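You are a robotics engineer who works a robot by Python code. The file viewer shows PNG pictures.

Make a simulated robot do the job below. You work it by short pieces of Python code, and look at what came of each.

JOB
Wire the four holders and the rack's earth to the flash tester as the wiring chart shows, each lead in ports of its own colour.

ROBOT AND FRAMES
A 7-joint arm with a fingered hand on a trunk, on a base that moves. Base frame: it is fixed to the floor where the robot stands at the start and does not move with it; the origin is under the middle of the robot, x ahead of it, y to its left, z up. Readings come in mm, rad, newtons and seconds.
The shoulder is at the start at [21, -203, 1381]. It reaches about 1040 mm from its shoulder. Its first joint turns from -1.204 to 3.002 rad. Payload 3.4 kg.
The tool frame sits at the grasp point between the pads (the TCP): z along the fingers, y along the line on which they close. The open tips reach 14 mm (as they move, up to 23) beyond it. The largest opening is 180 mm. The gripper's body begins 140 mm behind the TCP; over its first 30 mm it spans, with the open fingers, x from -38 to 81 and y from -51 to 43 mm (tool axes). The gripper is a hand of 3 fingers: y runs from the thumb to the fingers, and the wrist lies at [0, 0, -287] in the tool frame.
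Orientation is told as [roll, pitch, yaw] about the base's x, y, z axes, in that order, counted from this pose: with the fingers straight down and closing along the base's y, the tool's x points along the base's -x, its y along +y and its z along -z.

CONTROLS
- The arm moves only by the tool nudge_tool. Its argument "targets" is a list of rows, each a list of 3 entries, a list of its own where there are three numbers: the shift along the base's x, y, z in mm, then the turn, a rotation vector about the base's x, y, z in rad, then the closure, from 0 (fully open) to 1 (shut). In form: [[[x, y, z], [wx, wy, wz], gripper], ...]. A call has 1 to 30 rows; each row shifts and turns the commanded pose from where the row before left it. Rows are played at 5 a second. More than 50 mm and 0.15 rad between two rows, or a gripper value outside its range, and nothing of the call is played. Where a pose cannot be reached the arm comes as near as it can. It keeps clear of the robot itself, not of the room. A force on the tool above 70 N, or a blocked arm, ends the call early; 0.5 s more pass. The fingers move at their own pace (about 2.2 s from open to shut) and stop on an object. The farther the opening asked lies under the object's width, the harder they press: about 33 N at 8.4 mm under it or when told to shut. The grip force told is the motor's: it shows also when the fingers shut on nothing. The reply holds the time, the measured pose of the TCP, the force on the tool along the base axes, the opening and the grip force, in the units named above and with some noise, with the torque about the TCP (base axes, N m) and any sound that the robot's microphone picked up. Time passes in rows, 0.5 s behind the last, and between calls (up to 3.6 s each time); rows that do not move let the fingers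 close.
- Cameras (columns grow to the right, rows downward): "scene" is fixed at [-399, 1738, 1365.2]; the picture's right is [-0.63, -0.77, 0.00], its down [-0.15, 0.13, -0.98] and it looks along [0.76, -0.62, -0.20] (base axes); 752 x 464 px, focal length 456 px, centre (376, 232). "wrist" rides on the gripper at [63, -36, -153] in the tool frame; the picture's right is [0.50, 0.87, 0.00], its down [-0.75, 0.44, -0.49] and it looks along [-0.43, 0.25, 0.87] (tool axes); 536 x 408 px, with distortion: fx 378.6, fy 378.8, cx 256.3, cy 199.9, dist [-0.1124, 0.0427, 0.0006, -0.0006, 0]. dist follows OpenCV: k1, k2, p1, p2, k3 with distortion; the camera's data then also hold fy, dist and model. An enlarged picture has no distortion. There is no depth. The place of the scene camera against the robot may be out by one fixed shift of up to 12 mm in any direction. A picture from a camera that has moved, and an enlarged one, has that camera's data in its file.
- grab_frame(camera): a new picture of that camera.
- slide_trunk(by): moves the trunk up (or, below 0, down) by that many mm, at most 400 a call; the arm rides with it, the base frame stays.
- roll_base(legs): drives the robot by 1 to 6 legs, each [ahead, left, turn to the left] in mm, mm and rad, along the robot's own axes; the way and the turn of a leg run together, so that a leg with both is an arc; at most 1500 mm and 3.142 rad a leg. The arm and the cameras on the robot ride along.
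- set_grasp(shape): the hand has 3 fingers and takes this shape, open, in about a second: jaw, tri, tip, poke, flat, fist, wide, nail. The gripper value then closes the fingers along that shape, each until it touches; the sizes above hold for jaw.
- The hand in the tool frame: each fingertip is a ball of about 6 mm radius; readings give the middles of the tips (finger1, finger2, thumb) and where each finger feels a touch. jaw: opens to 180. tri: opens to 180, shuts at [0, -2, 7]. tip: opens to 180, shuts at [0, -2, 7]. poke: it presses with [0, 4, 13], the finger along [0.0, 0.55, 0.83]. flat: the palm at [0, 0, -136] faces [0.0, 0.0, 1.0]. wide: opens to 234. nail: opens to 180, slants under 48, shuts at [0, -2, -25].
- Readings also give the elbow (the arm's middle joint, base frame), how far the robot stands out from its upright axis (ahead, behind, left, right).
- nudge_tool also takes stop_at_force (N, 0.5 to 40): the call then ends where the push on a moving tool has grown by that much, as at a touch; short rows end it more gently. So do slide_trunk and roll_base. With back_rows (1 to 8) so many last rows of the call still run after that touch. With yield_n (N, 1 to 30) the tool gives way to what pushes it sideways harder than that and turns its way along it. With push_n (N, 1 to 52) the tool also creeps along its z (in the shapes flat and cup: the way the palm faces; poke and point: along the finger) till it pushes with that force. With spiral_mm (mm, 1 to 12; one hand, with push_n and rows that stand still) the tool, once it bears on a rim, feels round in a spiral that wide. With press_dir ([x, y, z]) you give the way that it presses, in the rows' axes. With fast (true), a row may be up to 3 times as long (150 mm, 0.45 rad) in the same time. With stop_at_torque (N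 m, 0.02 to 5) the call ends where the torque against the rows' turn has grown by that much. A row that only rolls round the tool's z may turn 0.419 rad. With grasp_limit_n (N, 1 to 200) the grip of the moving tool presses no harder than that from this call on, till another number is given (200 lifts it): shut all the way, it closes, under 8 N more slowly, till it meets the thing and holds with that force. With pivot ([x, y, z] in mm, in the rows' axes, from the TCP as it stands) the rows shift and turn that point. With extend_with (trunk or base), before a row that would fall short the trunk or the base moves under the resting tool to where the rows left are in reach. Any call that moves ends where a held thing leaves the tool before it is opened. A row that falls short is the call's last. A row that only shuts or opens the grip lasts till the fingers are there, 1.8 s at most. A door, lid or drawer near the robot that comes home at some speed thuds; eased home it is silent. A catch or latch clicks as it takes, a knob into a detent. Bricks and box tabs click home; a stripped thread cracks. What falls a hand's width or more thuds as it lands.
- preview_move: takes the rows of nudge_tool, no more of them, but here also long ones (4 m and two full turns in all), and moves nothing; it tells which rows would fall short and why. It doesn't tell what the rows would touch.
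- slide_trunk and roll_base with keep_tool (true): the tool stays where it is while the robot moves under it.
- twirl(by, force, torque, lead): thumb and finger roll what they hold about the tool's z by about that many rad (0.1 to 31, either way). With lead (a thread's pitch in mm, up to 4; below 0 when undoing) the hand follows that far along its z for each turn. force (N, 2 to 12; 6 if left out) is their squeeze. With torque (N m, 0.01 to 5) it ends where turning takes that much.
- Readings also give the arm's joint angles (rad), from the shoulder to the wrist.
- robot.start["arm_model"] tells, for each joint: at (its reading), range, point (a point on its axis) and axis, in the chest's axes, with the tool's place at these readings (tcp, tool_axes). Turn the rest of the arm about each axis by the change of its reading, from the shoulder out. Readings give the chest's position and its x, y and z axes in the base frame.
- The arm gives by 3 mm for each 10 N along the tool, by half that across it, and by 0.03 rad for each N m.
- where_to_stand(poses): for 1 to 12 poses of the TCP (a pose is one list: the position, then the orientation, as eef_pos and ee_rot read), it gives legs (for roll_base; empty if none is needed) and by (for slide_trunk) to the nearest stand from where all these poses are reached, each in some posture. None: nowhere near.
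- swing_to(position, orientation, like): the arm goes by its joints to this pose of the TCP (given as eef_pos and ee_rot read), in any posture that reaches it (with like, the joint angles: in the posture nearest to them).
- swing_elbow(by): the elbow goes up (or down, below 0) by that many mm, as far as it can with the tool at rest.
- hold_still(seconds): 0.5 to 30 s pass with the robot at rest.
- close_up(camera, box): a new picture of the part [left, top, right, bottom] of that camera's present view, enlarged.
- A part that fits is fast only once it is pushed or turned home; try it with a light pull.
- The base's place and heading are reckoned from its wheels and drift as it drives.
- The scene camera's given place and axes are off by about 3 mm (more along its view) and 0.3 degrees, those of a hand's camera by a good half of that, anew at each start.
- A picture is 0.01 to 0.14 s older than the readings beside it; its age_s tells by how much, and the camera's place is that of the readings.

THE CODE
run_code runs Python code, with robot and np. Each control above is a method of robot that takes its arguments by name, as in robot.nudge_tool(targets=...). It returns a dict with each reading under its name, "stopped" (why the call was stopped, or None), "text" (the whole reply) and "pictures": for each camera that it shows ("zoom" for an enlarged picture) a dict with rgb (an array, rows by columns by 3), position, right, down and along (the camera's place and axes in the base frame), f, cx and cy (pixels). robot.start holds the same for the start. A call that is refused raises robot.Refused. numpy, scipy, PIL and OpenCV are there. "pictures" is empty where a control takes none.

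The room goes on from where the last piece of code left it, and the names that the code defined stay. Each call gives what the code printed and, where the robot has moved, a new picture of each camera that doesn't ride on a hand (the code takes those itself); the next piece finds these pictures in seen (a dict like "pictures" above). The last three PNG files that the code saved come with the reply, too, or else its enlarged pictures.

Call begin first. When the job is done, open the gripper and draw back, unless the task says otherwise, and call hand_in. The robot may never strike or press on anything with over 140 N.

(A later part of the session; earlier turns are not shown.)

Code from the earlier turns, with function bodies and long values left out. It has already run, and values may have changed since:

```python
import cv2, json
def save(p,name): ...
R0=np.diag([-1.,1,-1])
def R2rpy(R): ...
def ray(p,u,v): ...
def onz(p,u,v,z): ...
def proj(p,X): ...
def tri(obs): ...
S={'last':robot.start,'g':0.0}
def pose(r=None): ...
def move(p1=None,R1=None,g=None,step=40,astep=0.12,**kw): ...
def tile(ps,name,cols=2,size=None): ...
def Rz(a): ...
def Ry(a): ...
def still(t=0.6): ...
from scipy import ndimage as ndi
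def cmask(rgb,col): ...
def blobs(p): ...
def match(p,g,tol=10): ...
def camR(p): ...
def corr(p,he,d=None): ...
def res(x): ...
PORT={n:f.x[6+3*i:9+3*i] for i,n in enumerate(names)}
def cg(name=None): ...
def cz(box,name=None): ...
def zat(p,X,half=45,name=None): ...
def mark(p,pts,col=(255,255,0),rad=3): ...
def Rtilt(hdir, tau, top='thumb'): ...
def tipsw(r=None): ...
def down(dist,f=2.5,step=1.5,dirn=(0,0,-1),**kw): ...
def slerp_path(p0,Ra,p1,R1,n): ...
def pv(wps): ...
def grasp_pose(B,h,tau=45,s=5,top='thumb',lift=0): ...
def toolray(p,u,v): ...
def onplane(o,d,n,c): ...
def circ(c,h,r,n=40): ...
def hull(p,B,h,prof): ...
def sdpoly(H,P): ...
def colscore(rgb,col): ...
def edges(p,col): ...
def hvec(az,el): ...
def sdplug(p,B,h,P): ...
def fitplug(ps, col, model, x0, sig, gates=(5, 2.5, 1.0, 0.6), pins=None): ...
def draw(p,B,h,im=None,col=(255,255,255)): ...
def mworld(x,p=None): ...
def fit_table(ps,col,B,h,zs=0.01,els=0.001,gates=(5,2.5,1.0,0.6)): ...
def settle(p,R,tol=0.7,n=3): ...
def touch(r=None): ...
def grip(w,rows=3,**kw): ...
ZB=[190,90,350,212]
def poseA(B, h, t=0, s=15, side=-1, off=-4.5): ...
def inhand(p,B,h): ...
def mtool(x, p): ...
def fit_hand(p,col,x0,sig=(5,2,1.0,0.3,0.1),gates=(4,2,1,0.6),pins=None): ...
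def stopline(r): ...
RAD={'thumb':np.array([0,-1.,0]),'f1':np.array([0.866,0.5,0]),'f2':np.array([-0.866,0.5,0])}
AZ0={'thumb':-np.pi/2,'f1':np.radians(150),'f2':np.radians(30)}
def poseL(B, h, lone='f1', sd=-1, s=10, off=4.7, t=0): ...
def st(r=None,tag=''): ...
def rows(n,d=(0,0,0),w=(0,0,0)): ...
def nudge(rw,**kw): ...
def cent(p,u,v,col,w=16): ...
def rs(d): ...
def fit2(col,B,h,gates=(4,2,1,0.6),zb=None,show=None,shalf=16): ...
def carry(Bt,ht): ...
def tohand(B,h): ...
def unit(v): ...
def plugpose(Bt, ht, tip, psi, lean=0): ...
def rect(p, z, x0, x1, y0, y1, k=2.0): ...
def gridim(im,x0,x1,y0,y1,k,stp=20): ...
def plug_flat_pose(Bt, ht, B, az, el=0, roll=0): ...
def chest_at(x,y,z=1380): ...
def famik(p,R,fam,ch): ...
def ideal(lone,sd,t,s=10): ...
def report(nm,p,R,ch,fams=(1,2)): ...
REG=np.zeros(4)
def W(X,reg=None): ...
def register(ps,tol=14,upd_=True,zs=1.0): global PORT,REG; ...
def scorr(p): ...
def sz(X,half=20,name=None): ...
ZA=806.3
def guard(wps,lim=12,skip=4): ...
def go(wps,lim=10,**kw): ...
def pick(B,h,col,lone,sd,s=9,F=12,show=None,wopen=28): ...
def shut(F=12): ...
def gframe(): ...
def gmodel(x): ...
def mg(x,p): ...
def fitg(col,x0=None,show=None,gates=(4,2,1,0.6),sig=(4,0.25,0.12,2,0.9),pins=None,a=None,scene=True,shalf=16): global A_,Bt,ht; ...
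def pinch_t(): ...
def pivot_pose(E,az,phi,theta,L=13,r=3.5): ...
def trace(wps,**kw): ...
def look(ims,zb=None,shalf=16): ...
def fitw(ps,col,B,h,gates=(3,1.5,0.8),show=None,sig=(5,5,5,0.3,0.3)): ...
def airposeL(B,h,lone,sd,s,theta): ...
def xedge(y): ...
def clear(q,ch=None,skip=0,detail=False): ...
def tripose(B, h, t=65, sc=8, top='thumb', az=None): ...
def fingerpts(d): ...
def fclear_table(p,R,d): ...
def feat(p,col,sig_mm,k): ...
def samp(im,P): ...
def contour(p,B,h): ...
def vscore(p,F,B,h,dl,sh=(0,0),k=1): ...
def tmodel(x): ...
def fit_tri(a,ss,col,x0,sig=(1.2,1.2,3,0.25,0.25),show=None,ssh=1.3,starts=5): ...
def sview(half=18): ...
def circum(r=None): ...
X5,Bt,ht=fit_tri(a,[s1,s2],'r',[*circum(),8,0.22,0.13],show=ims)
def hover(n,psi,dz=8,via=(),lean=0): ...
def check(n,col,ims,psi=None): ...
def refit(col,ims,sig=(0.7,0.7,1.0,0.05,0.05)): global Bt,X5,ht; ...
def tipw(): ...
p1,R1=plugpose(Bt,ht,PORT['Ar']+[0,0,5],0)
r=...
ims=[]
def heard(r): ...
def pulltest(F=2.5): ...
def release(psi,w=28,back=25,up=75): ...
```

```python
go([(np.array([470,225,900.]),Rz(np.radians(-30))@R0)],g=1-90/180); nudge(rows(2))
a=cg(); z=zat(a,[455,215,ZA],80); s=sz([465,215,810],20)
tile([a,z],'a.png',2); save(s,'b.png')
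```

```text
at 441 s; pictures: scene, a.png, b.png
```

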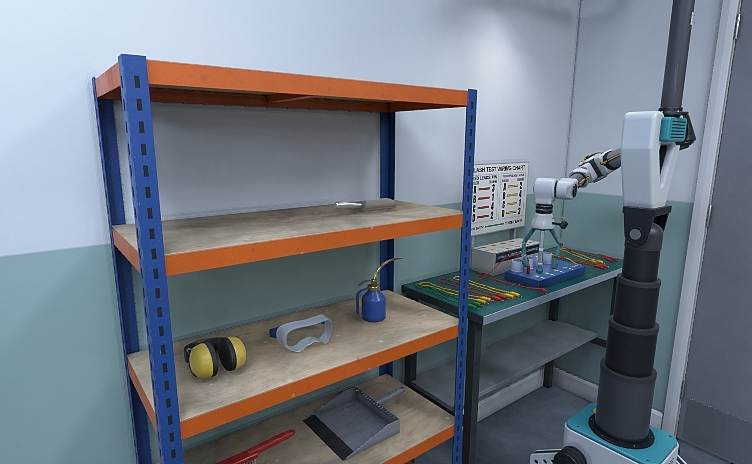

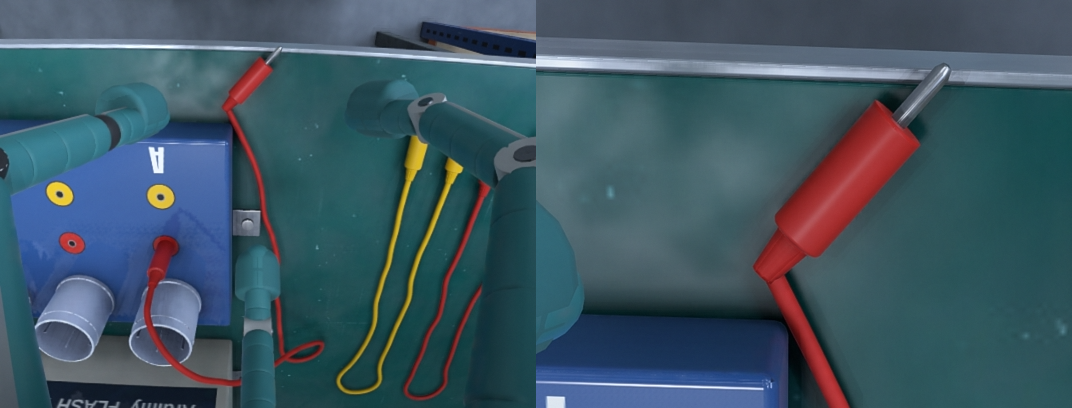

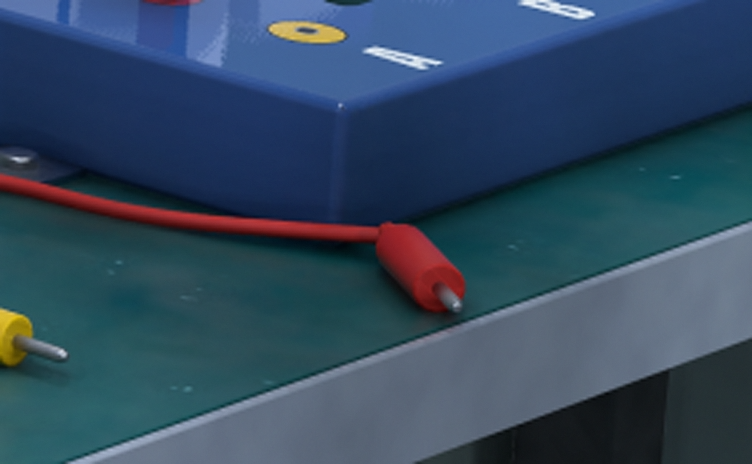

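```python
def two(p,tip,rel,z=None):
    T_=onz(p,*tip,z or ZA); E_=onz(p,*rel,z or ZA); h=unit(T_-E_); print('len',np.linalg.norm(T_-E_).round(1)); return (T_+E_)/2-16.5*h,h
B,h=two(z,(947-536,65),(765-536,275)); B,h=fit_table([z],'r',B,h)
ims=[]
B,h=pick(B,h,'r','f1',-1,14,show=ims)
shut(10); Bt,ht=tohand(B,h)
nudge(rows(3,(0,0,3))+rows(2)); st(); ims.append(cz(ZB))
tile(ims,'a.png',3)
```

```text
len 53.7
fit B [460.527 212.955 806.3  ] az 137.4 el 0.0 [(246, 0.08)]
fit B [459.284 212.889 806.3  ] az 137.4 el -0.0 [(204, 0.07)]
fit B [459.316 213.308 806.3  ] az 137.4 el -0.0 [(307, 0.09)]
pressed [444.8, 219.2, 814.4] mF [-0.32, -0.06, 2.62] w 27.1 gf 0.1 tips [[16.9, 10.6, 7.1], [-18.2, 10.4, 6.8], [0.0, -21.3, 7.8]] touch [[17.4, 9.8, 14.0], [-16.9, 9.2, 14.3], None] []
fit B [460.666 213.594 806.3  ] az 137.5 el -0.0 [(328, 0.06)]
pinch pt in hand [4.981 4.589 8.09 ]
shut [445.9, 217.9, 814.5] mF [0.07, -0.64, 2.42] w 11.5 gf 10.0 tips [[14.1, 7.2, 7.3], [-5.3, 0.0, 6.3], [0.5, -7.7, 4.4]] touch [[10.0, 4.6, 8.0], [-2.2, 0.2, 6.6], [0.8, -4.7, 6.6]] []
 [444.3, 220.0, 823.7] mF [0.19, -0.09, 0.11] w 11.5 gf 10.2 tips [[14.1, 7.2, 7.3], [-5.3, 0.0, 6.3], [0.5, -7.7, 4.4]] touch [[10.5, 5.2, 9.0], [-2.6, -0.3, 6.3], [1.2, -4.6, 6.5]] []
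at 453 s; pictures: scene, a.png
```

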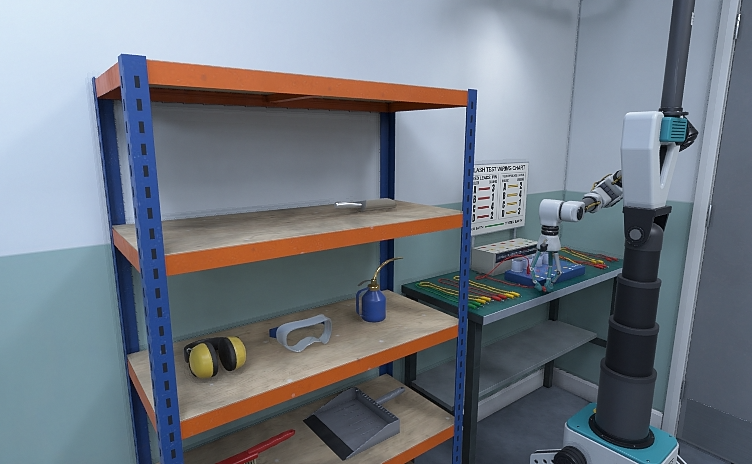

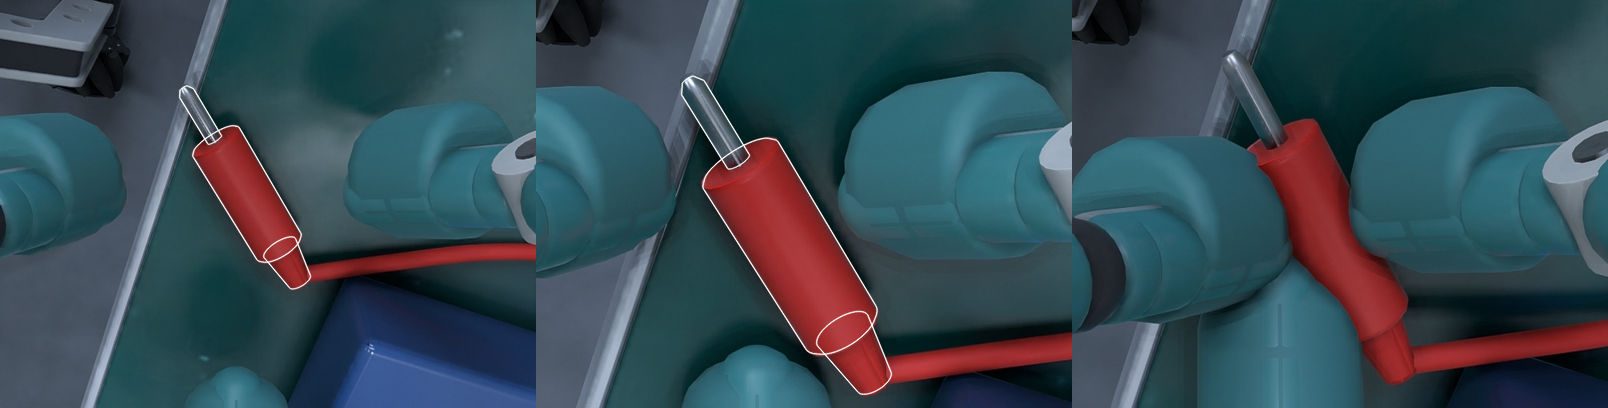

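```python
def stage(y,a=42,via=(),az=178,z=803,el=-3):
    p1,R1=plug_flat_pose(Bt,ht,[xedge(y)-a,y,z],az,el)
    go(list(via)+[(p1+[0,0,14],R1),(p1,R1)],step=12); nudge(rows(2)); st()
    S['g']=1-30/180; nudge(rows(4)); nudge(rows(5,(0,0,8))); S['g']=1-60/180; nudge(rows(2)); still(2.0)
    a=cz([130,30,400,235]); s=sz([xedge(y)-30,y,770],22)
    return a,s
p0,Ra=pose()
a,s=stage(265,50,via=[(p0+[-10,35,0],Ra)])
tile([a,s],'a.png',2); s1=sz([540,250,810],60,'b.png')
```

```text
[366.0, 258.3, 809.2] mF [0.0, 0.13, -0.13] w 10.4 gf 10.2 tips [[13.7, 6.6, 6.9], [-5.3, 0.0, 6.3], [0.0, -6.1, 4.4]] touch [[10.1, 4.3, 8.6], [-1.6, -1.0, 5.9], None] []
at 465 s; pictures: scene, a.png, b.png
```

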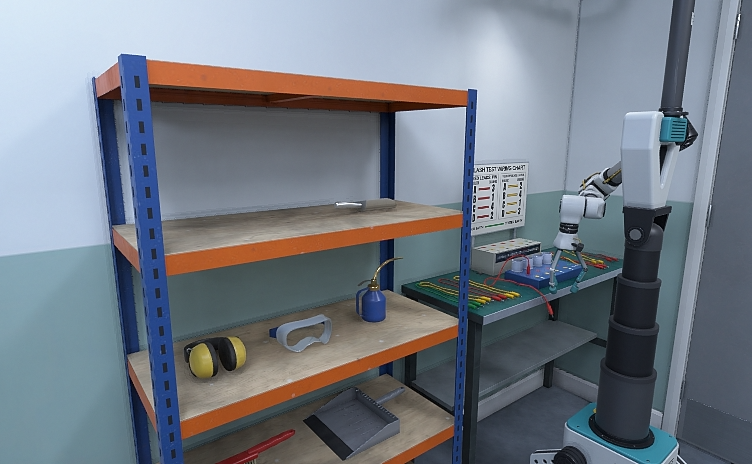

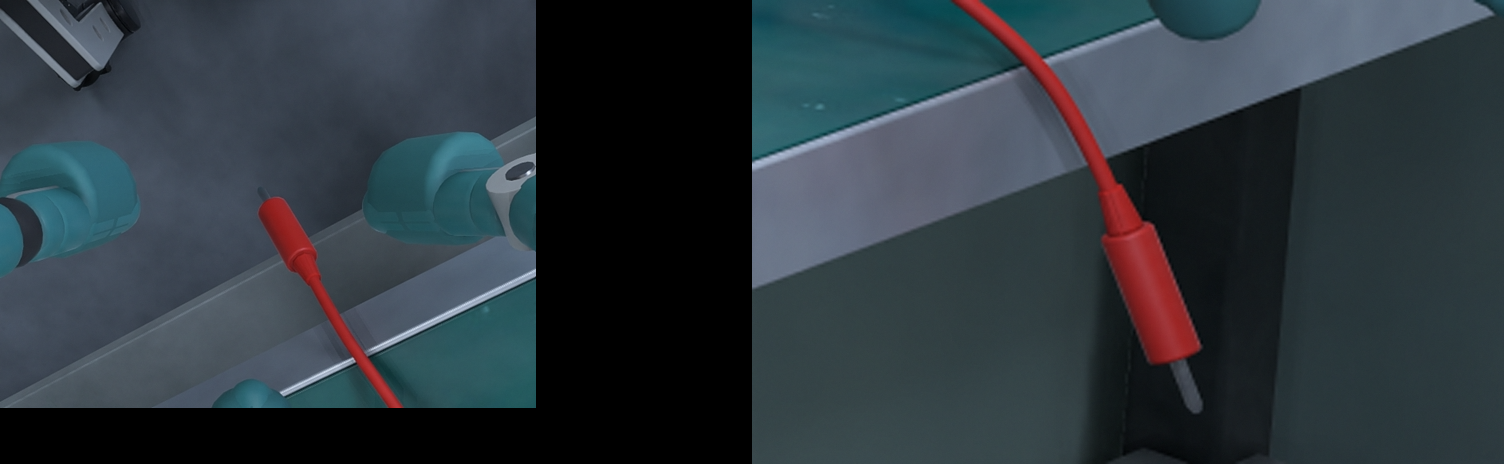

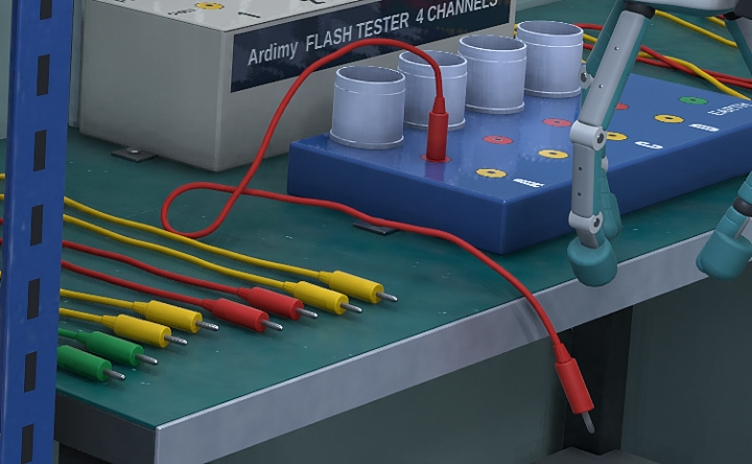

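```python
def bodies(p,col,X):
    k=p['f']/((np.array(X,float)-p['position'])@p['along']); m=ndi.binary_fill_holes(colscore(p['rgb'],col)>0).astype('uint8')
    d=max(3,int(9.0*k))|1; o=cv2.morphologyEx(m,cv2.MORPH_OPEN,cv2.getStructuringElement(cv2.MORPH_ELLIPSE,(d,d)))
    lab,n=ndi.label(o); out=[]
    for i in range(n):
        ys,xs=np.nonzero(lab==i+1); ev,vec=np.linalg.eigh(np.cov(xs,ys)); out.append((np.array([xs.mean(),ys.mean()]),vec[:,1],len(xs)/k/k,k))
    u=proj(p,X)[0]; return sorted(out,key=lambda o:np.linalg.norm(o[0]-u))
def findair(a,s,col,X,show=None):
    ba,bs=bodies(a,col,X)[0],bodies(s,col,X)[0]
    c,e=tri([(a,*ba[0]),(s,*bs[0])]); ns=[np.cross(ray(p,*b[0])[1],ray(p,*(b[0]+30*b[1]))[1]) for p,b in ((a,ba),(s,bs))]
    h=unit(np.cross(*ns)); h*=np.sign(h@[-0.5,0,-0.87]); print('blob',c,e,h)
    return fitw([a,s],col,c-14.5*h,h,show=show)
def trigrasp(B,h,col,top='f1',t=57,sc=8,show=None,F=20,az=None,out=1.5):
    pg,Rg=tripose(B,h,t,sc,top,az); pg=pg+[-out,0,0]; print('table clearance',round(fclear_table(pg,Rg,18),1))
    go([(pg+[0,0,70],Rg)],g=1-40/180); settle(pg+[0,0,70],Rg); nudge(rows(2))
    a=cz([150,50,400,240]); s=sz(B+15*h,22); B,h=fitw([a,s],col,B,h)
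    pg,Rg=tripose(B,h,t,sc,top,az); pg=pg+[-out,0,0]
    move(pg+[0,0,45],Rg,g=1-24/180); settle(pg+[0,0,45],Rg)
    p0,Ra=pose(); r=nudge(rows(8,(pg-p0)/8)+rows(2),stop_at_force=6); st()
    a=cz(ZB); s=sz(B+15*h,22); B,h=fitw([a,s],col,B,h,show=show); c_,h_=tohand(B+sc*h,h); print('in hand',c_,h_)
    if r['stopped'] or np.hypot(c_[0],c_[1])>4.5 or abs(c_[2]-6.5)>3: raise RuntimeError('off')
    S['g']=1.0; nudge(rows(7),grasp_limit_n=8); nudge(rows(5),grasp_limit_n=F); st()
    if show is not None: look(show)
    return B,h
ims=[]
B,h=findair(a,s,'r',[400,265,765],ims)
for t in [55,60]: print(t,fclear_table(*tripose(B,h,t,8,'f1'),18))
tile(ims,'a.png',2)
```

```text
blob [398.964 258.777 756.019] [0.2329616641584557, 0.23296166415839534] [-0.418 -0.113 -0.901]
fitw B [404.871 260.194 768.327] az 194.8 el -64.7 [(112, 0.24), (232, 0.07)]
55 -1.6022686411700988
60 -4.59937645379091
at 465 s; pictures: a.png
```

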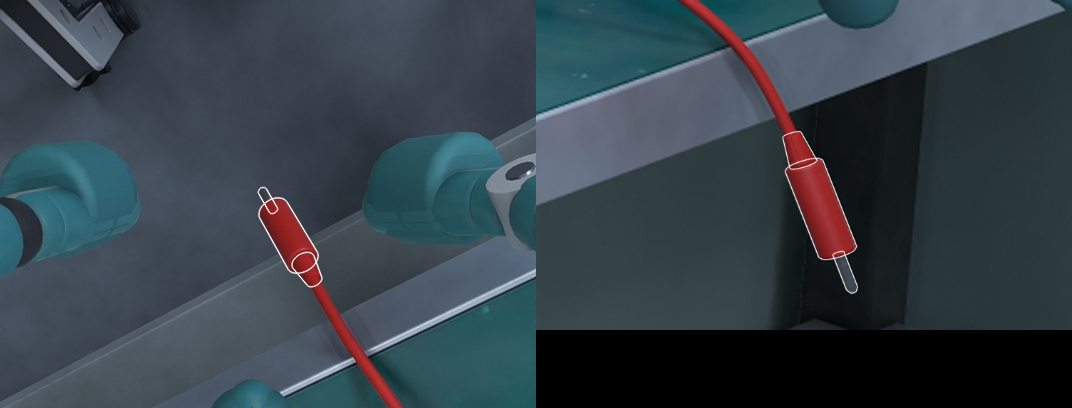

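```python
AZE=np.radians(178)
pg,Rg=tripose(B,h,55,8,'f1',AZE); print(fclear_table(pg+[-2,0,0],Rg,18),guard([(pg+[0,0,70],Rg),(pg,Rg)]))
ims=[]
B,h=trigrasp(B,h,'r','f1',55,8,ims,F=18,az=AZE,out=2)
tile(ims,'a.png',2)
```

```text
7.048640094559801 (48.220443444751226, 'self', array([400., 259., 768.]))
table clearance 7.0
fitw B [404.988 260.168 768.483] az 194.6 el -64.8 [(133, 0.23), (234, 0.07)]
 [399.1, 261.7, 768.0] mF [-0.07, -0.29, -0.08] w 23.0 gf 0.1 tips [[15.0, 9.2, 8.0], [-15.7, 9.2, 6.7], [0.3, -18.4, 7.0]] touch None []
fitw B [405.441 259.471 768.138] az 195.2 el -65.0 [(305, 0.16), (198, 0.18)]
in hand [-0.211 -3.567  7.548] [0.539 0.165 0.826]
 [399.2, 261.8, 767.9] mF [0.07, 0.12, 0.3] w 10.8 gf 17.8 tips [[5.2, 3.9, 6.3], [-9.3, 5.9, 5.5], [-0.8, -10.0, 5.9]] touch [[3.2, 1.7, 8.3], [-6.7, 3.1, 6.4], [-1.3, -7.2, 6.5]] []
at 479 s; pictures: scene, a.png
```

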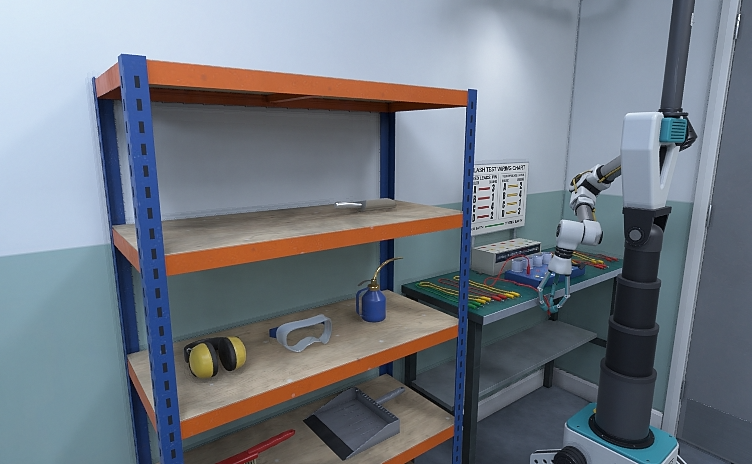

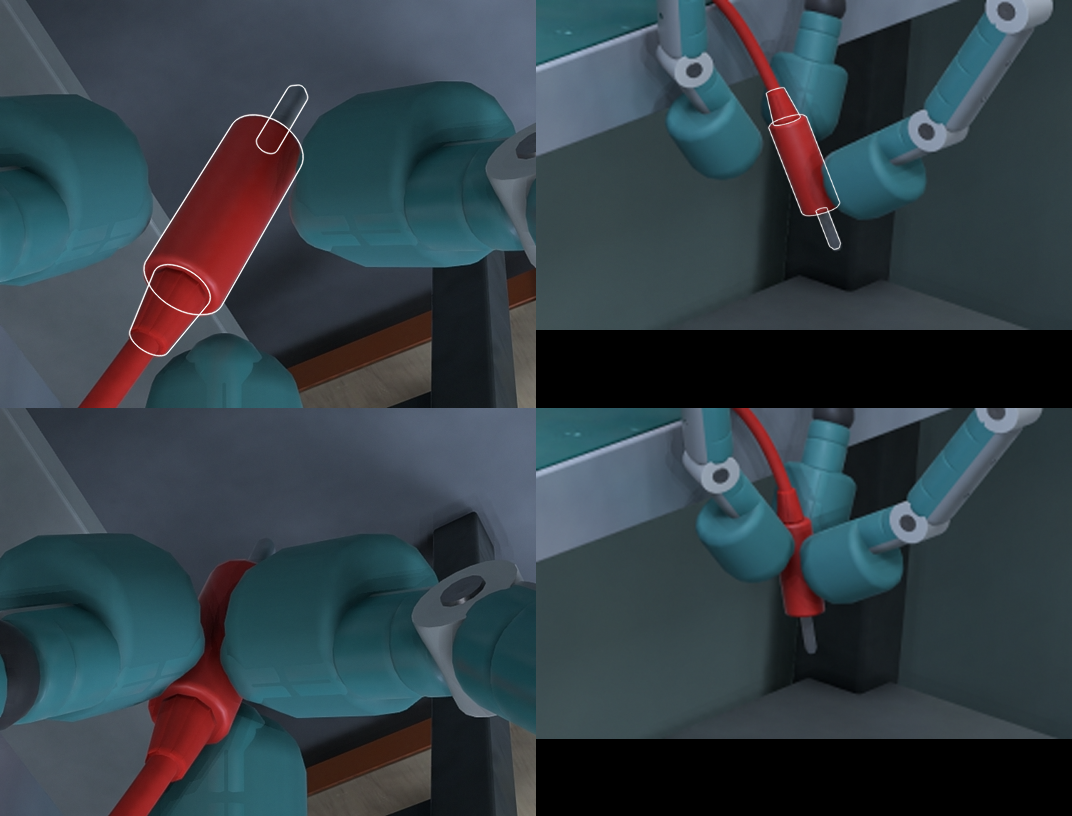

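```python
def measure(col,pos,ims,yaws=(5,55),x0=None,top='f1'):
    global X5,Bt,ht
    ss=[]
    for y in yaws:
        go([(np.array(pos,float),Rz(np.radians(y))@R0)],step=25); nudge(rows(3)); ss.append(sview())
    a=cz(ZB); X5,Bt,ht=fit_tri(a,ss,col,x0 or [*circum(),8.5,*(RAD[top][:2]*0.33)],show=ims)
p0,Ra=pose(); ims=[]
go([(p0+[-3,0,70],Ra),(np.array([450,260,930.]),Rz(np.radians(20))@R0)],step=20)
measure('r',[540,250,1010],ims); st()
tile(ims,'a.png',3); sz([600,220,880],75,'b.png')
```

```text
tri c [-3.112 -0.734] s 7.9 h [0.295 0.11  0.949] t 71.7 tip [ 7.226  3.133 39.799] shifts [ 1.575  0.779 -0.099 -0.141] score 86
 [539.5, 250.9, 1009.5] mF [0.06, -0.07, -0.29] w 11.2 gf 17.9 tips [[4.7, 1.7, 6.8], [-9.2, 3.6, 6.7], [0.1, -11.0, 5.5]] touch [[2.8, -0.2, 7.4], [-6.4, 1.7, 6.6], [-1.0, -7.5, 6.3]] []
at 489 s; pictures: scene, a.png, b.png
```

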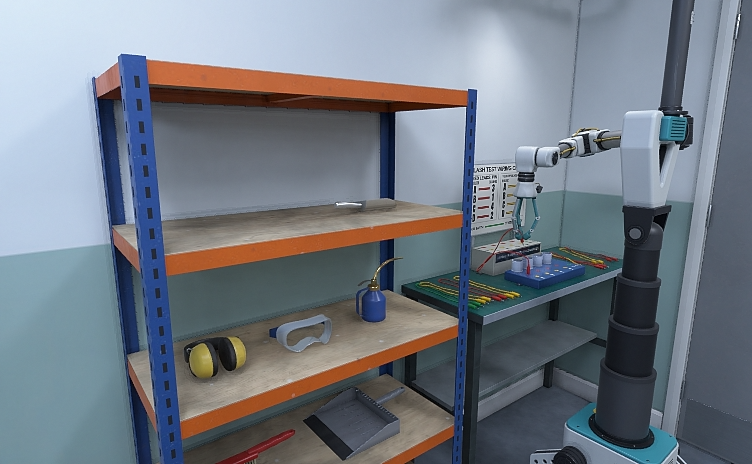

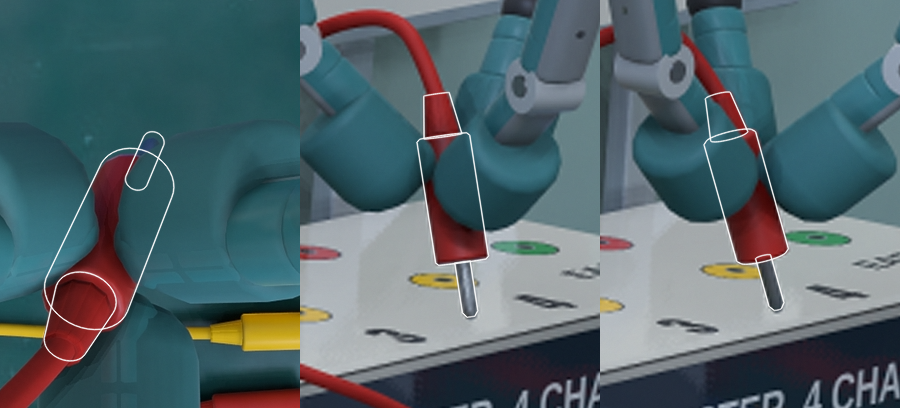

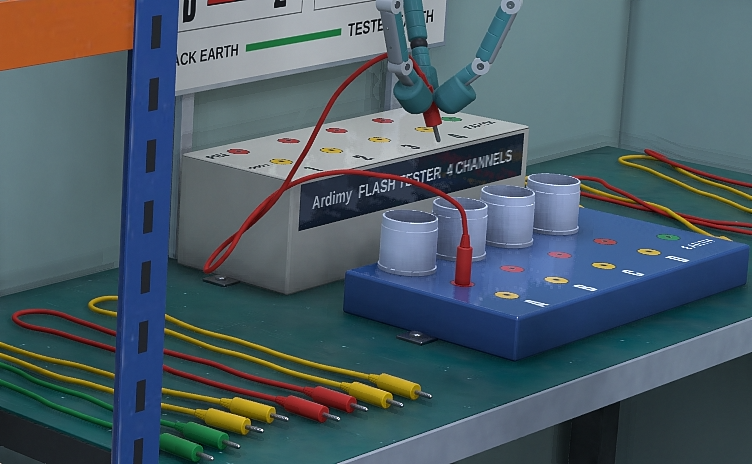

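```python
def fclear_chart(p,R,d):
    P,rad=fingerpts(d); body=[(r*np.cos(a_),r*np.sin(a_),z) for a_ in np.linspace(0,6.28,16) for r,z in ((47,-145),(47,-170),(40,-230))]
    P=np.vstack([P,body]); rad=np.r_[rad,np.zeros(len(body))]; P=p+P@R.T
    dx=np.maximum(810.5+0.034*P[:,1]+REG[0]+1-P[:,0],-20); dz=np.maximum(955-P[:,2],0)
    return float((np.where(dx>0,np.hypot(dx,dz),np.where(dz>0,dz,dx))-rad).min())
for psi in [-15,0,15]:
    print(psi,[round(fclear_chart(*plugpose(Bt,ht,PORT['3r']+[0,0,dz],psi),d),1) for dz,d in [(30,9),(-13,9),(-13,17)]])
go([(np.array([560,150,1020.]),Rz(np.radians(30))@R0),(np.array([600,30,1020.]),Rz(np.radians(30))@R0)],step=20); nudge(rows(2))
s1=sz([640,120,900],70)
p1,R1=plugpose(Bt,ht,PORT['3r']+[-70,0,45],0)
go([(p1,R1)],step=15); nudge(rows(2)); st()
s2=sz([640,120,900],70); tile([s1,s2],'b.png',2); cg('a.png')
```

```text
-15 [6.4, 7.2, 1.1]
0 [13.0, 13.8, 8.9]
15 [15.3, 15.3, 10.5]
 [705.3, 17.2, 982.7] mF [0.07, 0.23, -0.2] w 11.2 gf 18.3 tips [[4.7, 1.7, 6.8], [-9.2, 3.6, 6.7], [0.1, -11.0, 5.5]] touch [[3.2, -0.4, 7.9], [-7.0, 2.0, 6.2], [-0.4, -8.1, 5.5]] []
at 498 s; pictures: scene, b.png, a.png
```

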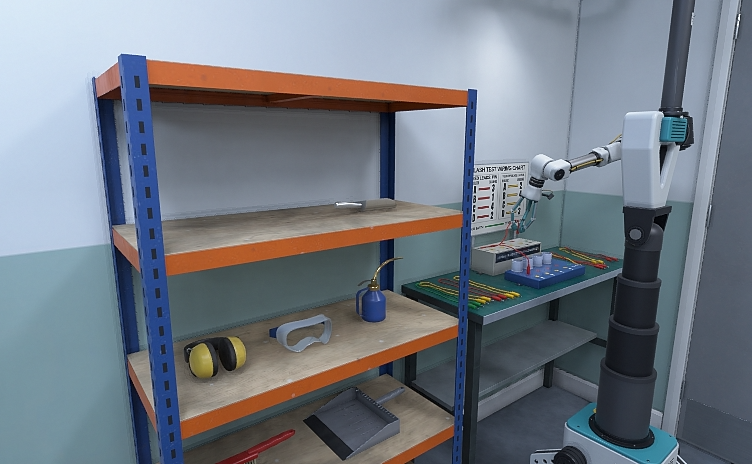

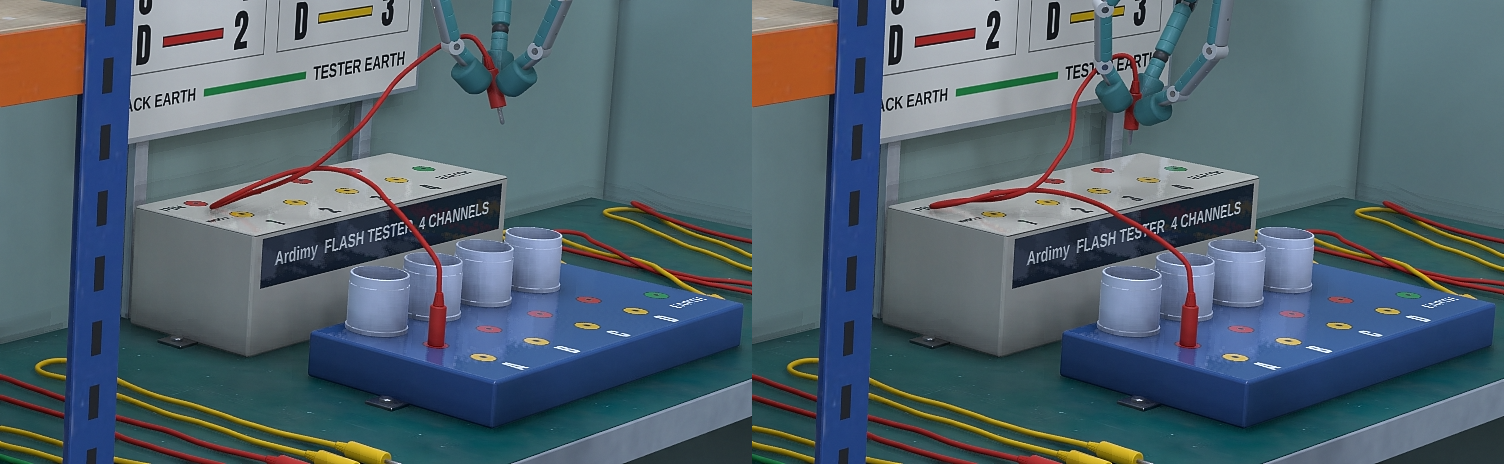

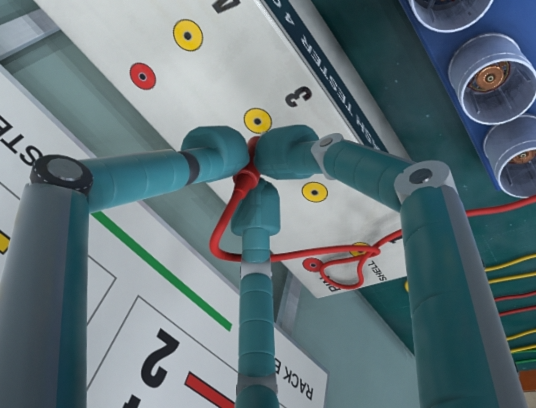

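```python
def align(n,col,psi,ims,dz=7):
    p1,R1=plugpose(Bt,ht,PORT[n]+[0,0,dz+14],psi)
    if n[0] in '1234T':
        c_=fclear_chart(p1,R1,9); 
        if c_<4: raise RuntimeError('chart %.1f'%c_)
    go([(p1+[0,0,10],R1),(p1,R1)],step=12,lim=-5); nudge(rows(3))
    refit(col,ims)
    p1,R1=plugpose(Bt,ht,PORT[n]+[0,0,dz],psi)
    if n[0] in '1234T':
        c_=fclear_chart(p1,R1,9); print('chart clearance',round(c_,1))
        if c_<4: raise RuntimeError('chart %.1f'%c_)
    move(p1,R1,step=6); settle(p1,R1); nudge(rows(3))
    im2=[]; Pn=check(n,col,im2); return Pn,im2
ims=[]; Pn,im2=align('3r','r',5,ims); tile(ims,'a.png',3); tile(im2,'b.png',2)
```

```text
tri c [-2.733 -1.904] s 8.1 h [0.292 0.083 0.953] t 72.3 tip [ 7.479  1.003 39.795] shifts [ 0.541 -0.153] score 43
chart clearance 13.1
reg [-1.558 -0.566 -1.112 -2.2  ] n 4 rms 0.22
tip-port (wrist reg) [ 0.188 -0.904  8.467] (global) [-0.296 -1.024  7.42 ]
at 505 s; pictures: scene, a.png, b.png
```

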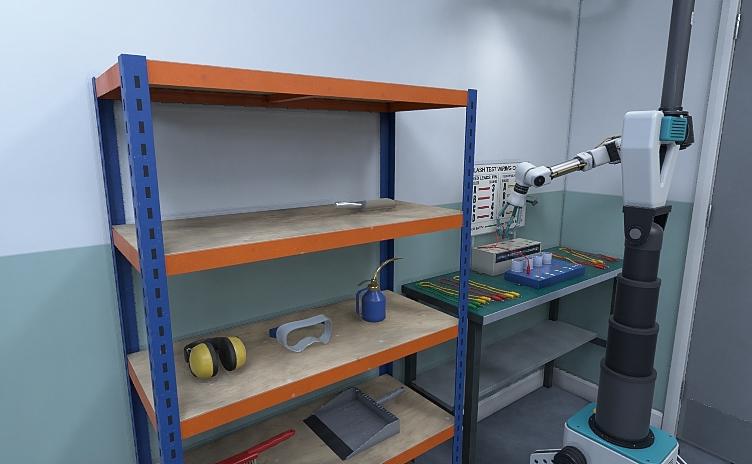

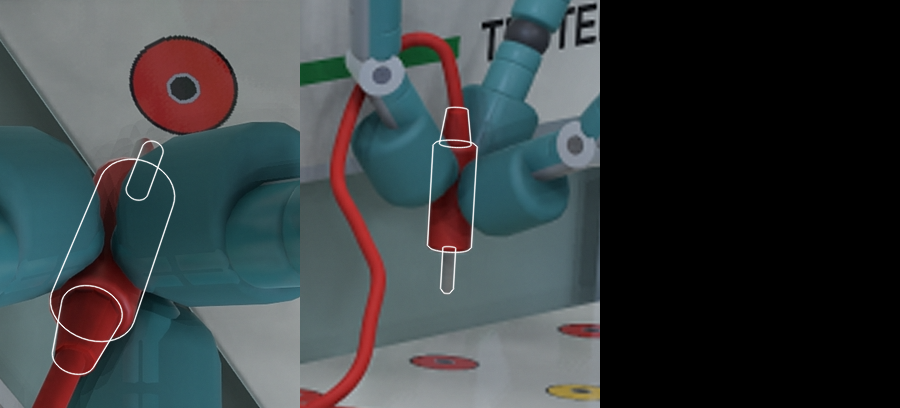

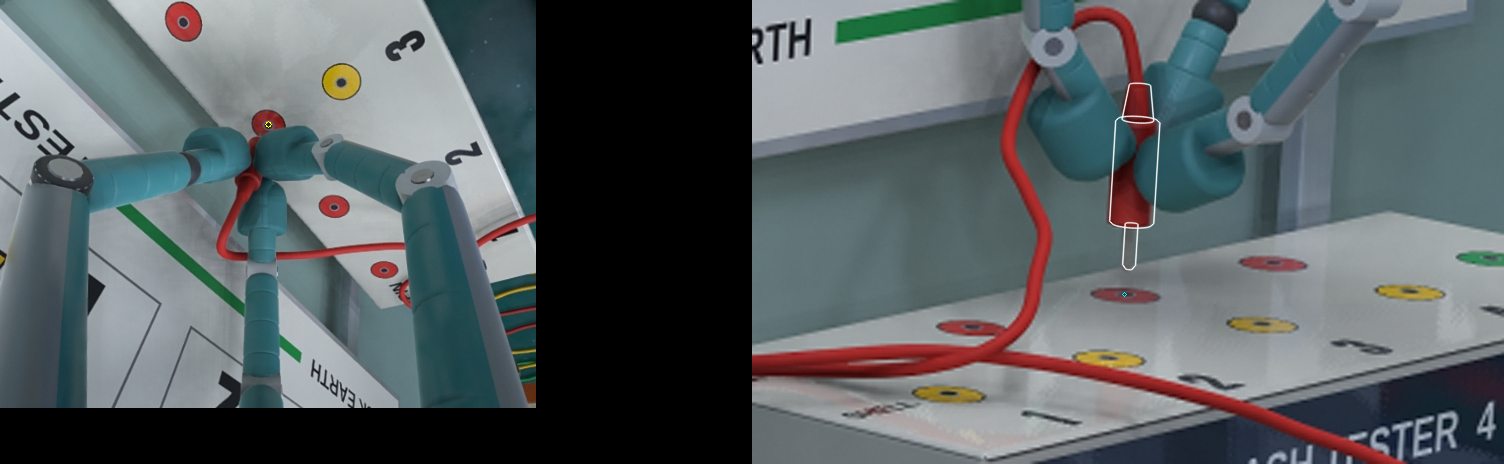

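```python
def insert(n,Pn,fmax=22):
    d=Pn-tipw(); nudge(rows(1,(d[0],d[1],0))+rows(1)); d=Pn-tipw(); nudge(rows(3,(0,0,(d[2]+1.5)/3))+rows(2),stop_at_force=8)
    log=[]; snap=False; inhole=False
    for k in range(16):
        r=nudge(rows(2,(0,0,-0.9))+rows(3)); F=r.get('mean force') or r['force']; e=tipw()-Pn; log.append((round(e[2],1),round(F[2],1),round(float(np.hypot(F[0],F[1])),1)))
        if heard(r): print(heard(r)); snap=snap or 'snap' in r['text']
        if snap or r['stopped'] or F[2]>fmax: break
        if F[2]>6.5 and e[2]>-2.5: print('on the rim'); break
    print([(float(a),float(b),c) for a,b,c in log],'err',tipw()-Pn,stopline(r))
    if snap:
        r=nudge(rows(1,(0,0,-1.0))+rows(3)); print('seated',r['mean force'],(tipw()-Pn)[2].round(1))
    return snap
ok=insert('3r',Pn)
if ok:
    pulltest(); release(5,w=24,back=40,up=70)
s=sz([700,110,910],55,'a.png'); a=cg('b.png')
```

```text
[(-1.1, 0.4, 0.5), (-2.4, 2.2, 0.5), (-4.0, 0.7, 0.7), (-5.6, 0.9, 1.5), (-7.8, 1.4, 1.4), (-10.2, 1.5, 1.4), (-10.5, 1.6, 1.7), (-12.2, 0.8, 1.3), (-14.7, 0.4, 0.6)] err [  0.551   1.12  -14.724] ['stopped in row 5: the held thing left the tool; the commanded pose is now the measured one']
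at 518 s; pictures: scene, a.png, b.png
```

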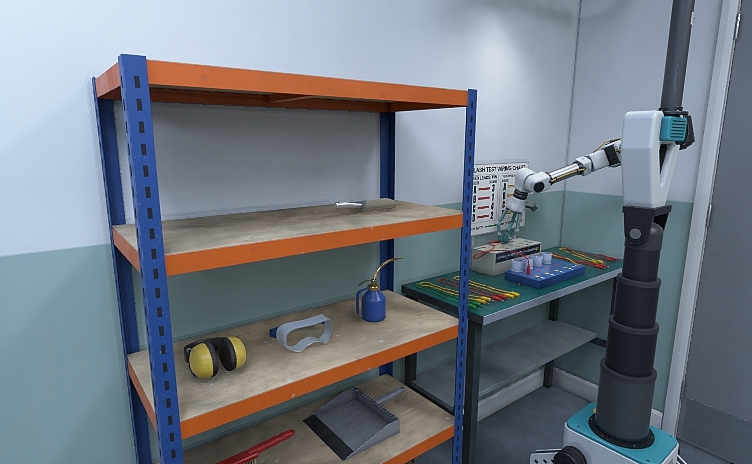

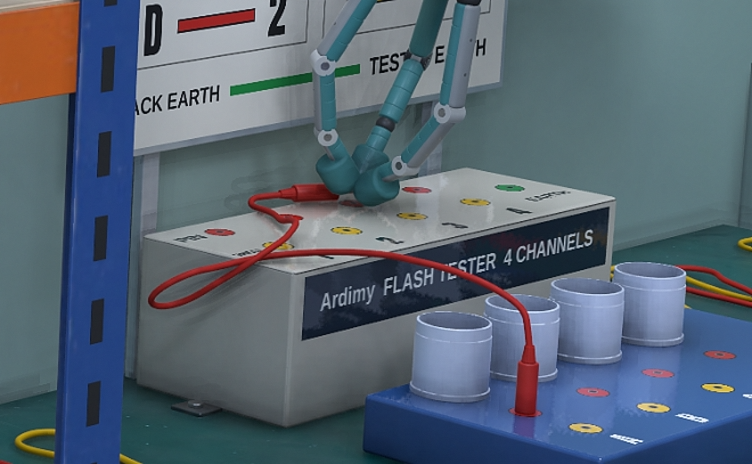

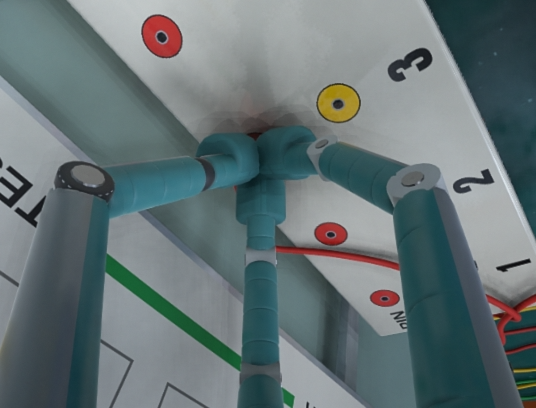

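```python
nudge(rows(5,(-8,0,9))); S['g']=1-70/180
go([(np.array([705,55,985.]),Rz(np.radians(0))@R0)]); nudge(rows(2))
a=cg(); z=zat(a,[785,50,907],90); s=sz([770,70,910],30)
tile([a,z],'a.png',2); save(s,'b.png')
```

```text
at 522 s; pictures: scene, a.png, b.png
```

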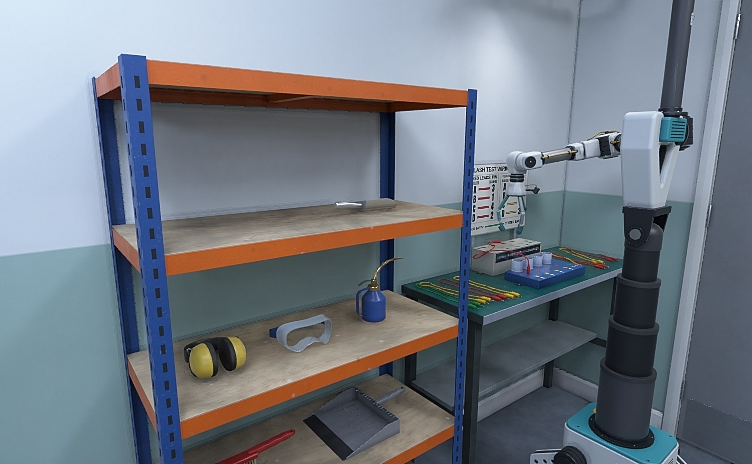

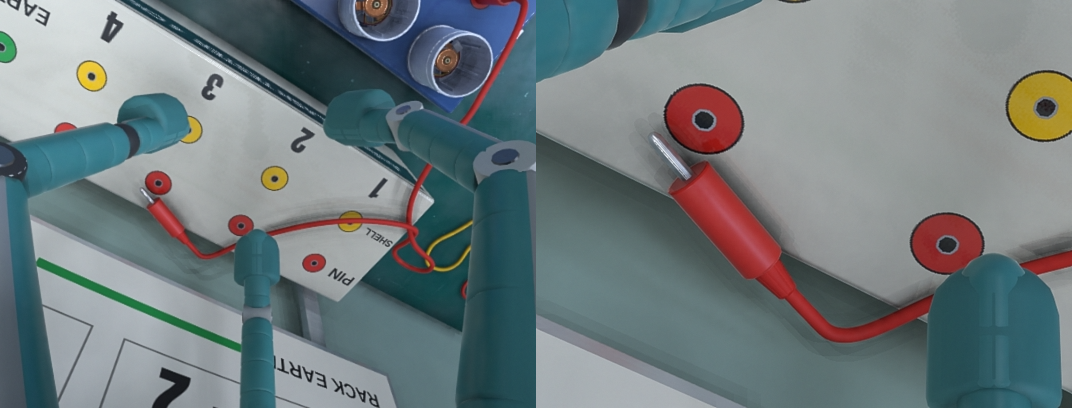

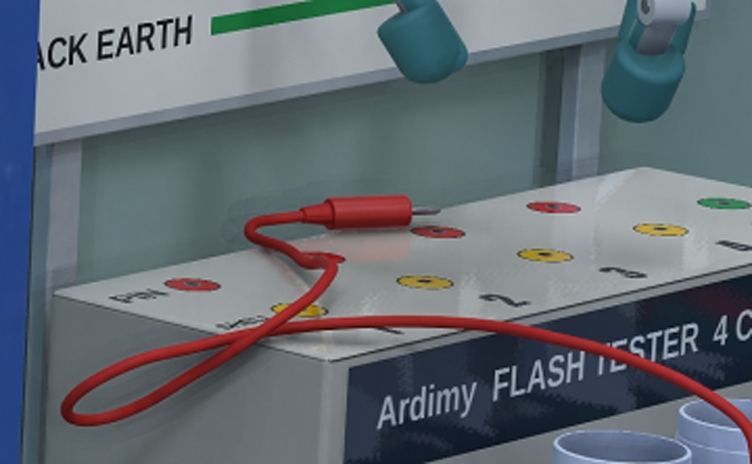

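```python
def trace3(a,s,col,uvs,z0=800,z1=1020):
    ma=ndi.distance_transform_edt(colscore(a['rgb'],col)>0); ms=ndi.distance_transform_edt(colscore(s['rgb'],col)>0).astype('float32'); out=[]
    for u,v in uvs:
        u,v=int(u),int(v); sub=ma[max(v-6,0):v+7,max(u-6,0):u+7]; yy,xx=np.unravel_index(np.argmax(sub-0.02*np.hypot(*np.meshgrid(np.arange(sub.shape[1])-6,np.arange(sub.shape[0])-6))),sub.shape); u,v=max(u-6,0)+xx,max(v-6,0)+yy
        zs=np.arange(z0,z1,0.25); o,d=ray(a,u,v); P=o+np.outer((zs-o[2])/d[2],d); U=proj(s,P); val=samp(ms,U)*((U[:,0]>0)&(U[:,0]<751)&(U[:,1]>0)&(U[:,1]<463))
        lab,n=ndi.label(val>1.0); c=[(P[lab==i+1]*val[lab==i+1,None]).sum(0)/val[lab==i+1].sum() for i in range(n)]
        print((u,v),[x.round(1).tolist() for x in c]); out.append(c)
    return out
trace3(a,s,'r',[(160,213),(190,245),(205,256),(225,250),(290,224),(320,220),(350,219),(380,221),(405,224)],895,960);
```

```text
(np.int64(161), np.int64(213)) [[797.8, 30.1, 907.0]]
(np.int64(184), np.int64(239)) [[818.9, 55.9, 895.2], [809.8, 54.0, 907.6]]
(np.int64(205), np.int64(256)) [[818.4, 75.3, 904.8]]
(np.int64(223), np.int64(251)) [[808.4, 85.7, 903.0], [802.5, 83.3, 911.3]]
(np.int64(291), np.int64(228)) [[761.3, 117.5, 908.6], [752.2, 110.0, 926.0]]
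(np.int64(322), np.int64(222)) [[747.4, 136.1, 905.0], [735.6, 123.0, 931.0]]
(np.int64(350), np.int64(220)) [[739.4, 158.4, 895.8], [733.8, 150.5, 909.6], [730.2, 145.3, 918.6], [723.5, 135.8, 935.1]]
(np.int64(380), np.int64(221)) [[726.8, 176.4, 900.4], [721.8, 167.2, 914.4], [718.7, 161.4, 923.1], [713.0, 150.8, 939.1]]
(np.int64(411), np.int64(230)) [[719.2, 198.7, 906.1], [712.2, 182.4, 927.2], [707.1, 170.5, 942.6]]
at 522 s; pictures: none, as the robot has not moved
```

```python
go([(np.array([720,150,985.]),Rz(np.radians(60))@R0)],g=1-90/180); nudge(rows(2))
a2=cz([60,30,420,304])
go([(np.array([720,150,985.]),Rz(np.radians(-40))@R0)]); nudge(rows(2))
a3=cz([90,100,450,374])
tile([a2,a3],'a.png',2)
```

```text
at 529 s; pictures: scene, a.png
```

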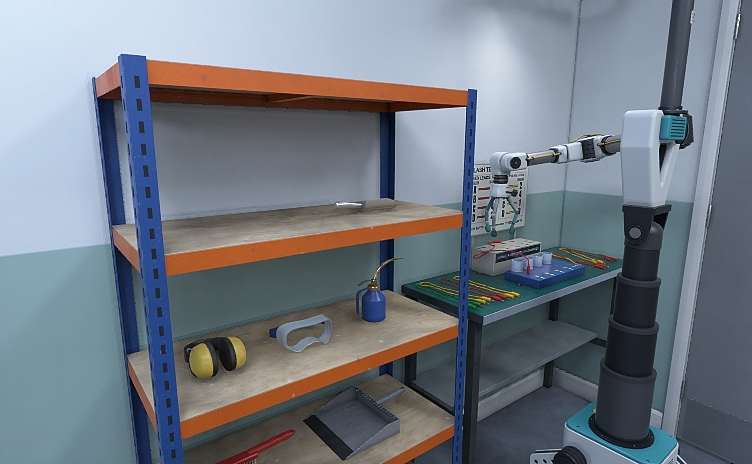

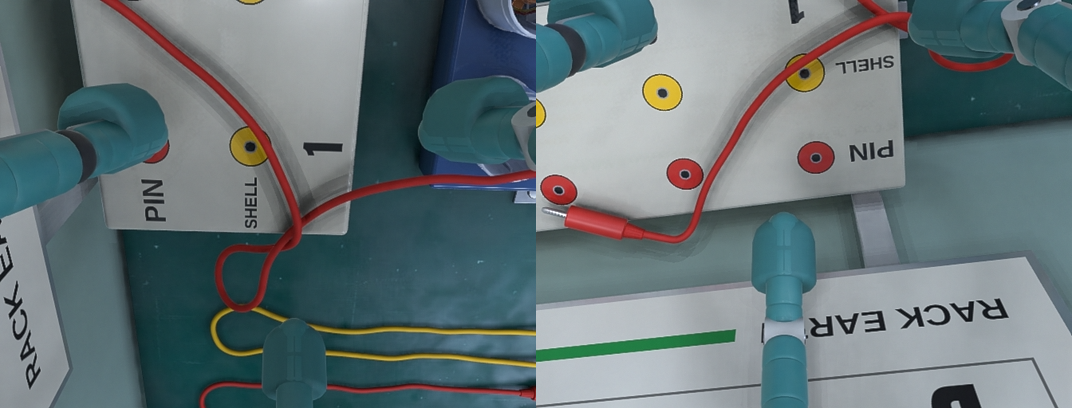

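```python
_=trace3(a3,a2,'r',[(170,185),(190,150),(215,110),(245,80),(275,58),(305,38),(335,24)],895,950)
_=trace3(a2,a,'r',[(150,35),(190,67),(225,98),(255,130),(277,168),(292,205)],895,950)
```

```text
(np.int64(170), np.int64(186)) [[784.6, 99.7, 911.8]]
(np.int64(191), np.int64(150)) [[766.7, 114.6, 911.3]]
(np.int64(215), np.int64(110)) [[742.5, 132.2, 923.8]]
(np.int64(244), np.int64(78)) [[734.9, 146.4, 911.4]]
(np.int64(270), np.int64(59)) [[733.8, 158.9, 895.9], [728.6, 159.2, 910.4]]
(np.int64(304), np.int64(38)) [[721.6, 175.2, 911.1], [711.9, 173.7, 940.4]]
(np.int64(341), np.int64(20)) [[717.0, 191.7, 910.1]]
(np.int64(149), np.int64(30)) [[777.5, 108.8, 900.2]]
(np.int64(191), np.int64(65)) [[760.9, 121.8, 904.6]]
(np.int64(226), np.int64(96)) [[746.7, 133.5, 908.6]]
(np.int64(259), np.int64(134)) [[733.2, 148.6, 912.3]]
(np.int64(277), np.int64(168)) [[725.9, 164.9, 909.9]]
(np.int64(293), np.int64(206)) [[718.8, 183.9, 909.0], [719.0, 165.6, 948.6]]
at 529 s; pictures: none, as the robot has not moved
```

```python
def cablepose(c,azdeg,lone,sd,off=3.0,zt=6.0):
    R=Rz(np.radians(azdeg)+sd*np.pi/2-AZ0[lone])@R0
    return np.array(c,float)-R@(RAD[lone]*off+[0,0,zt]),R
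pg,Rg=cablepose([746,133,911.5],135,'f2',-1,zt=5); print(pg,R2rpy(Rg),fclear_chart(pg,Rg,19))
go([(pg+[0,0,45],Rg),(pg+[0,0,22],Rg)],g=1-26/180); settle(pg+[0,0,22],Rg)
nudge(rows(6,(0,0,-22/6))+rows(2),stop_at_force=5); st(); ims=[]; look(ims)
S['g']=1.0; nudge(rows(7),grasp_limit_n=6); st(); look(ims)
r=nudge(rows(8,(-6,0,3))+rows(2)); st(); look(ims,[100,40,400,268],35)
tile(ims,'a.png',2)
```

```text
[743.879 130.879 916.5  ] [0.    0.    0.262] 22.313771586011853
Traceback (most recent call last):
  File "code78", line 6, in <module>
    go([(pg+[0,0,45],Rg),(pg+[0,0,22],Rg)],g=1-26/180); settle(pg+[0,0,22],Rg)
    ~~^^^^^^^^^^^^^^^^^^^^^^^^^^^^^^^^^^^^^^^^^^^^^^^^
  File "code48", line 17, in go
    if wst[0]<lim: raise RuntimeError('clearance %s'%(wst,))
                   ^^^^^^^^^^^^^^^^^^^^^^^^^^^^^^^^^^^^^^^^^
RuntimeError: clearance (-1.9221683807199952, 'chart', array([744., 131., 938.]))
at 529 s; pictures: scene
```

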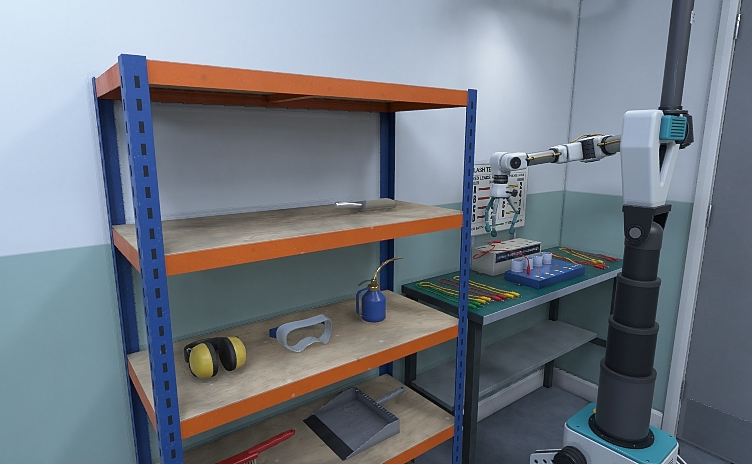

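```python
Rg=Ry(np.radians(-7))@Rg; pg=np.array([746,133,912.])-Rg@(RAD['f2']*3+[0,0,6]); print(Rg[:,2])
go([(pg+[0,0,45],Rg),(pg+[0,0,22],Rg)],g=1-26/180); settle(pg+[0,0,22],Rg)
nudge(rows(6,(0,0,-22/6))+rows(2),stop_at_force=5); st(); ims=[]; look(ims)
S['g']=1.0; nudge(rows(7),grasp_limit_n=6); st(); look(ims)
r=nudge(rows(8,(-6,0,3))+rows(2)); st(); look(ims,[100,40,400,268],35)
tile(ims,'a.png',2)
```

```text
[ 0.122  0.    -0.993]
 [743.6, 128.6, 916.6] mF [-0.29, 0.45, -0.03] w 24.5 gf 0.0 tips [[15.2, 10.3, 6.9], [-16.0, 9.1, 7.2], [-0.5, -19.5, 7.4]] touch None []
 [743.5, 128.5, 916.4] mF [-0.07, 0.16, 0.15] w 0.0 gf 6.0 tips [[5.5, 2.6, 9.2], [-7.3, 6.3, 8.9], [0.9, -4.4, 9.4]] touch None []
 [695.4, 129.0, 943.1] mF [0.04, 0.49, 0.19] w 0.0 gf 5.8 tips [[5.5, 2.6, 9.2], [-7.3, 6.3, 8.9], [0.9, -4.4, 9.4]] touch None []
at 540 s; pictures: scene, a.png
```

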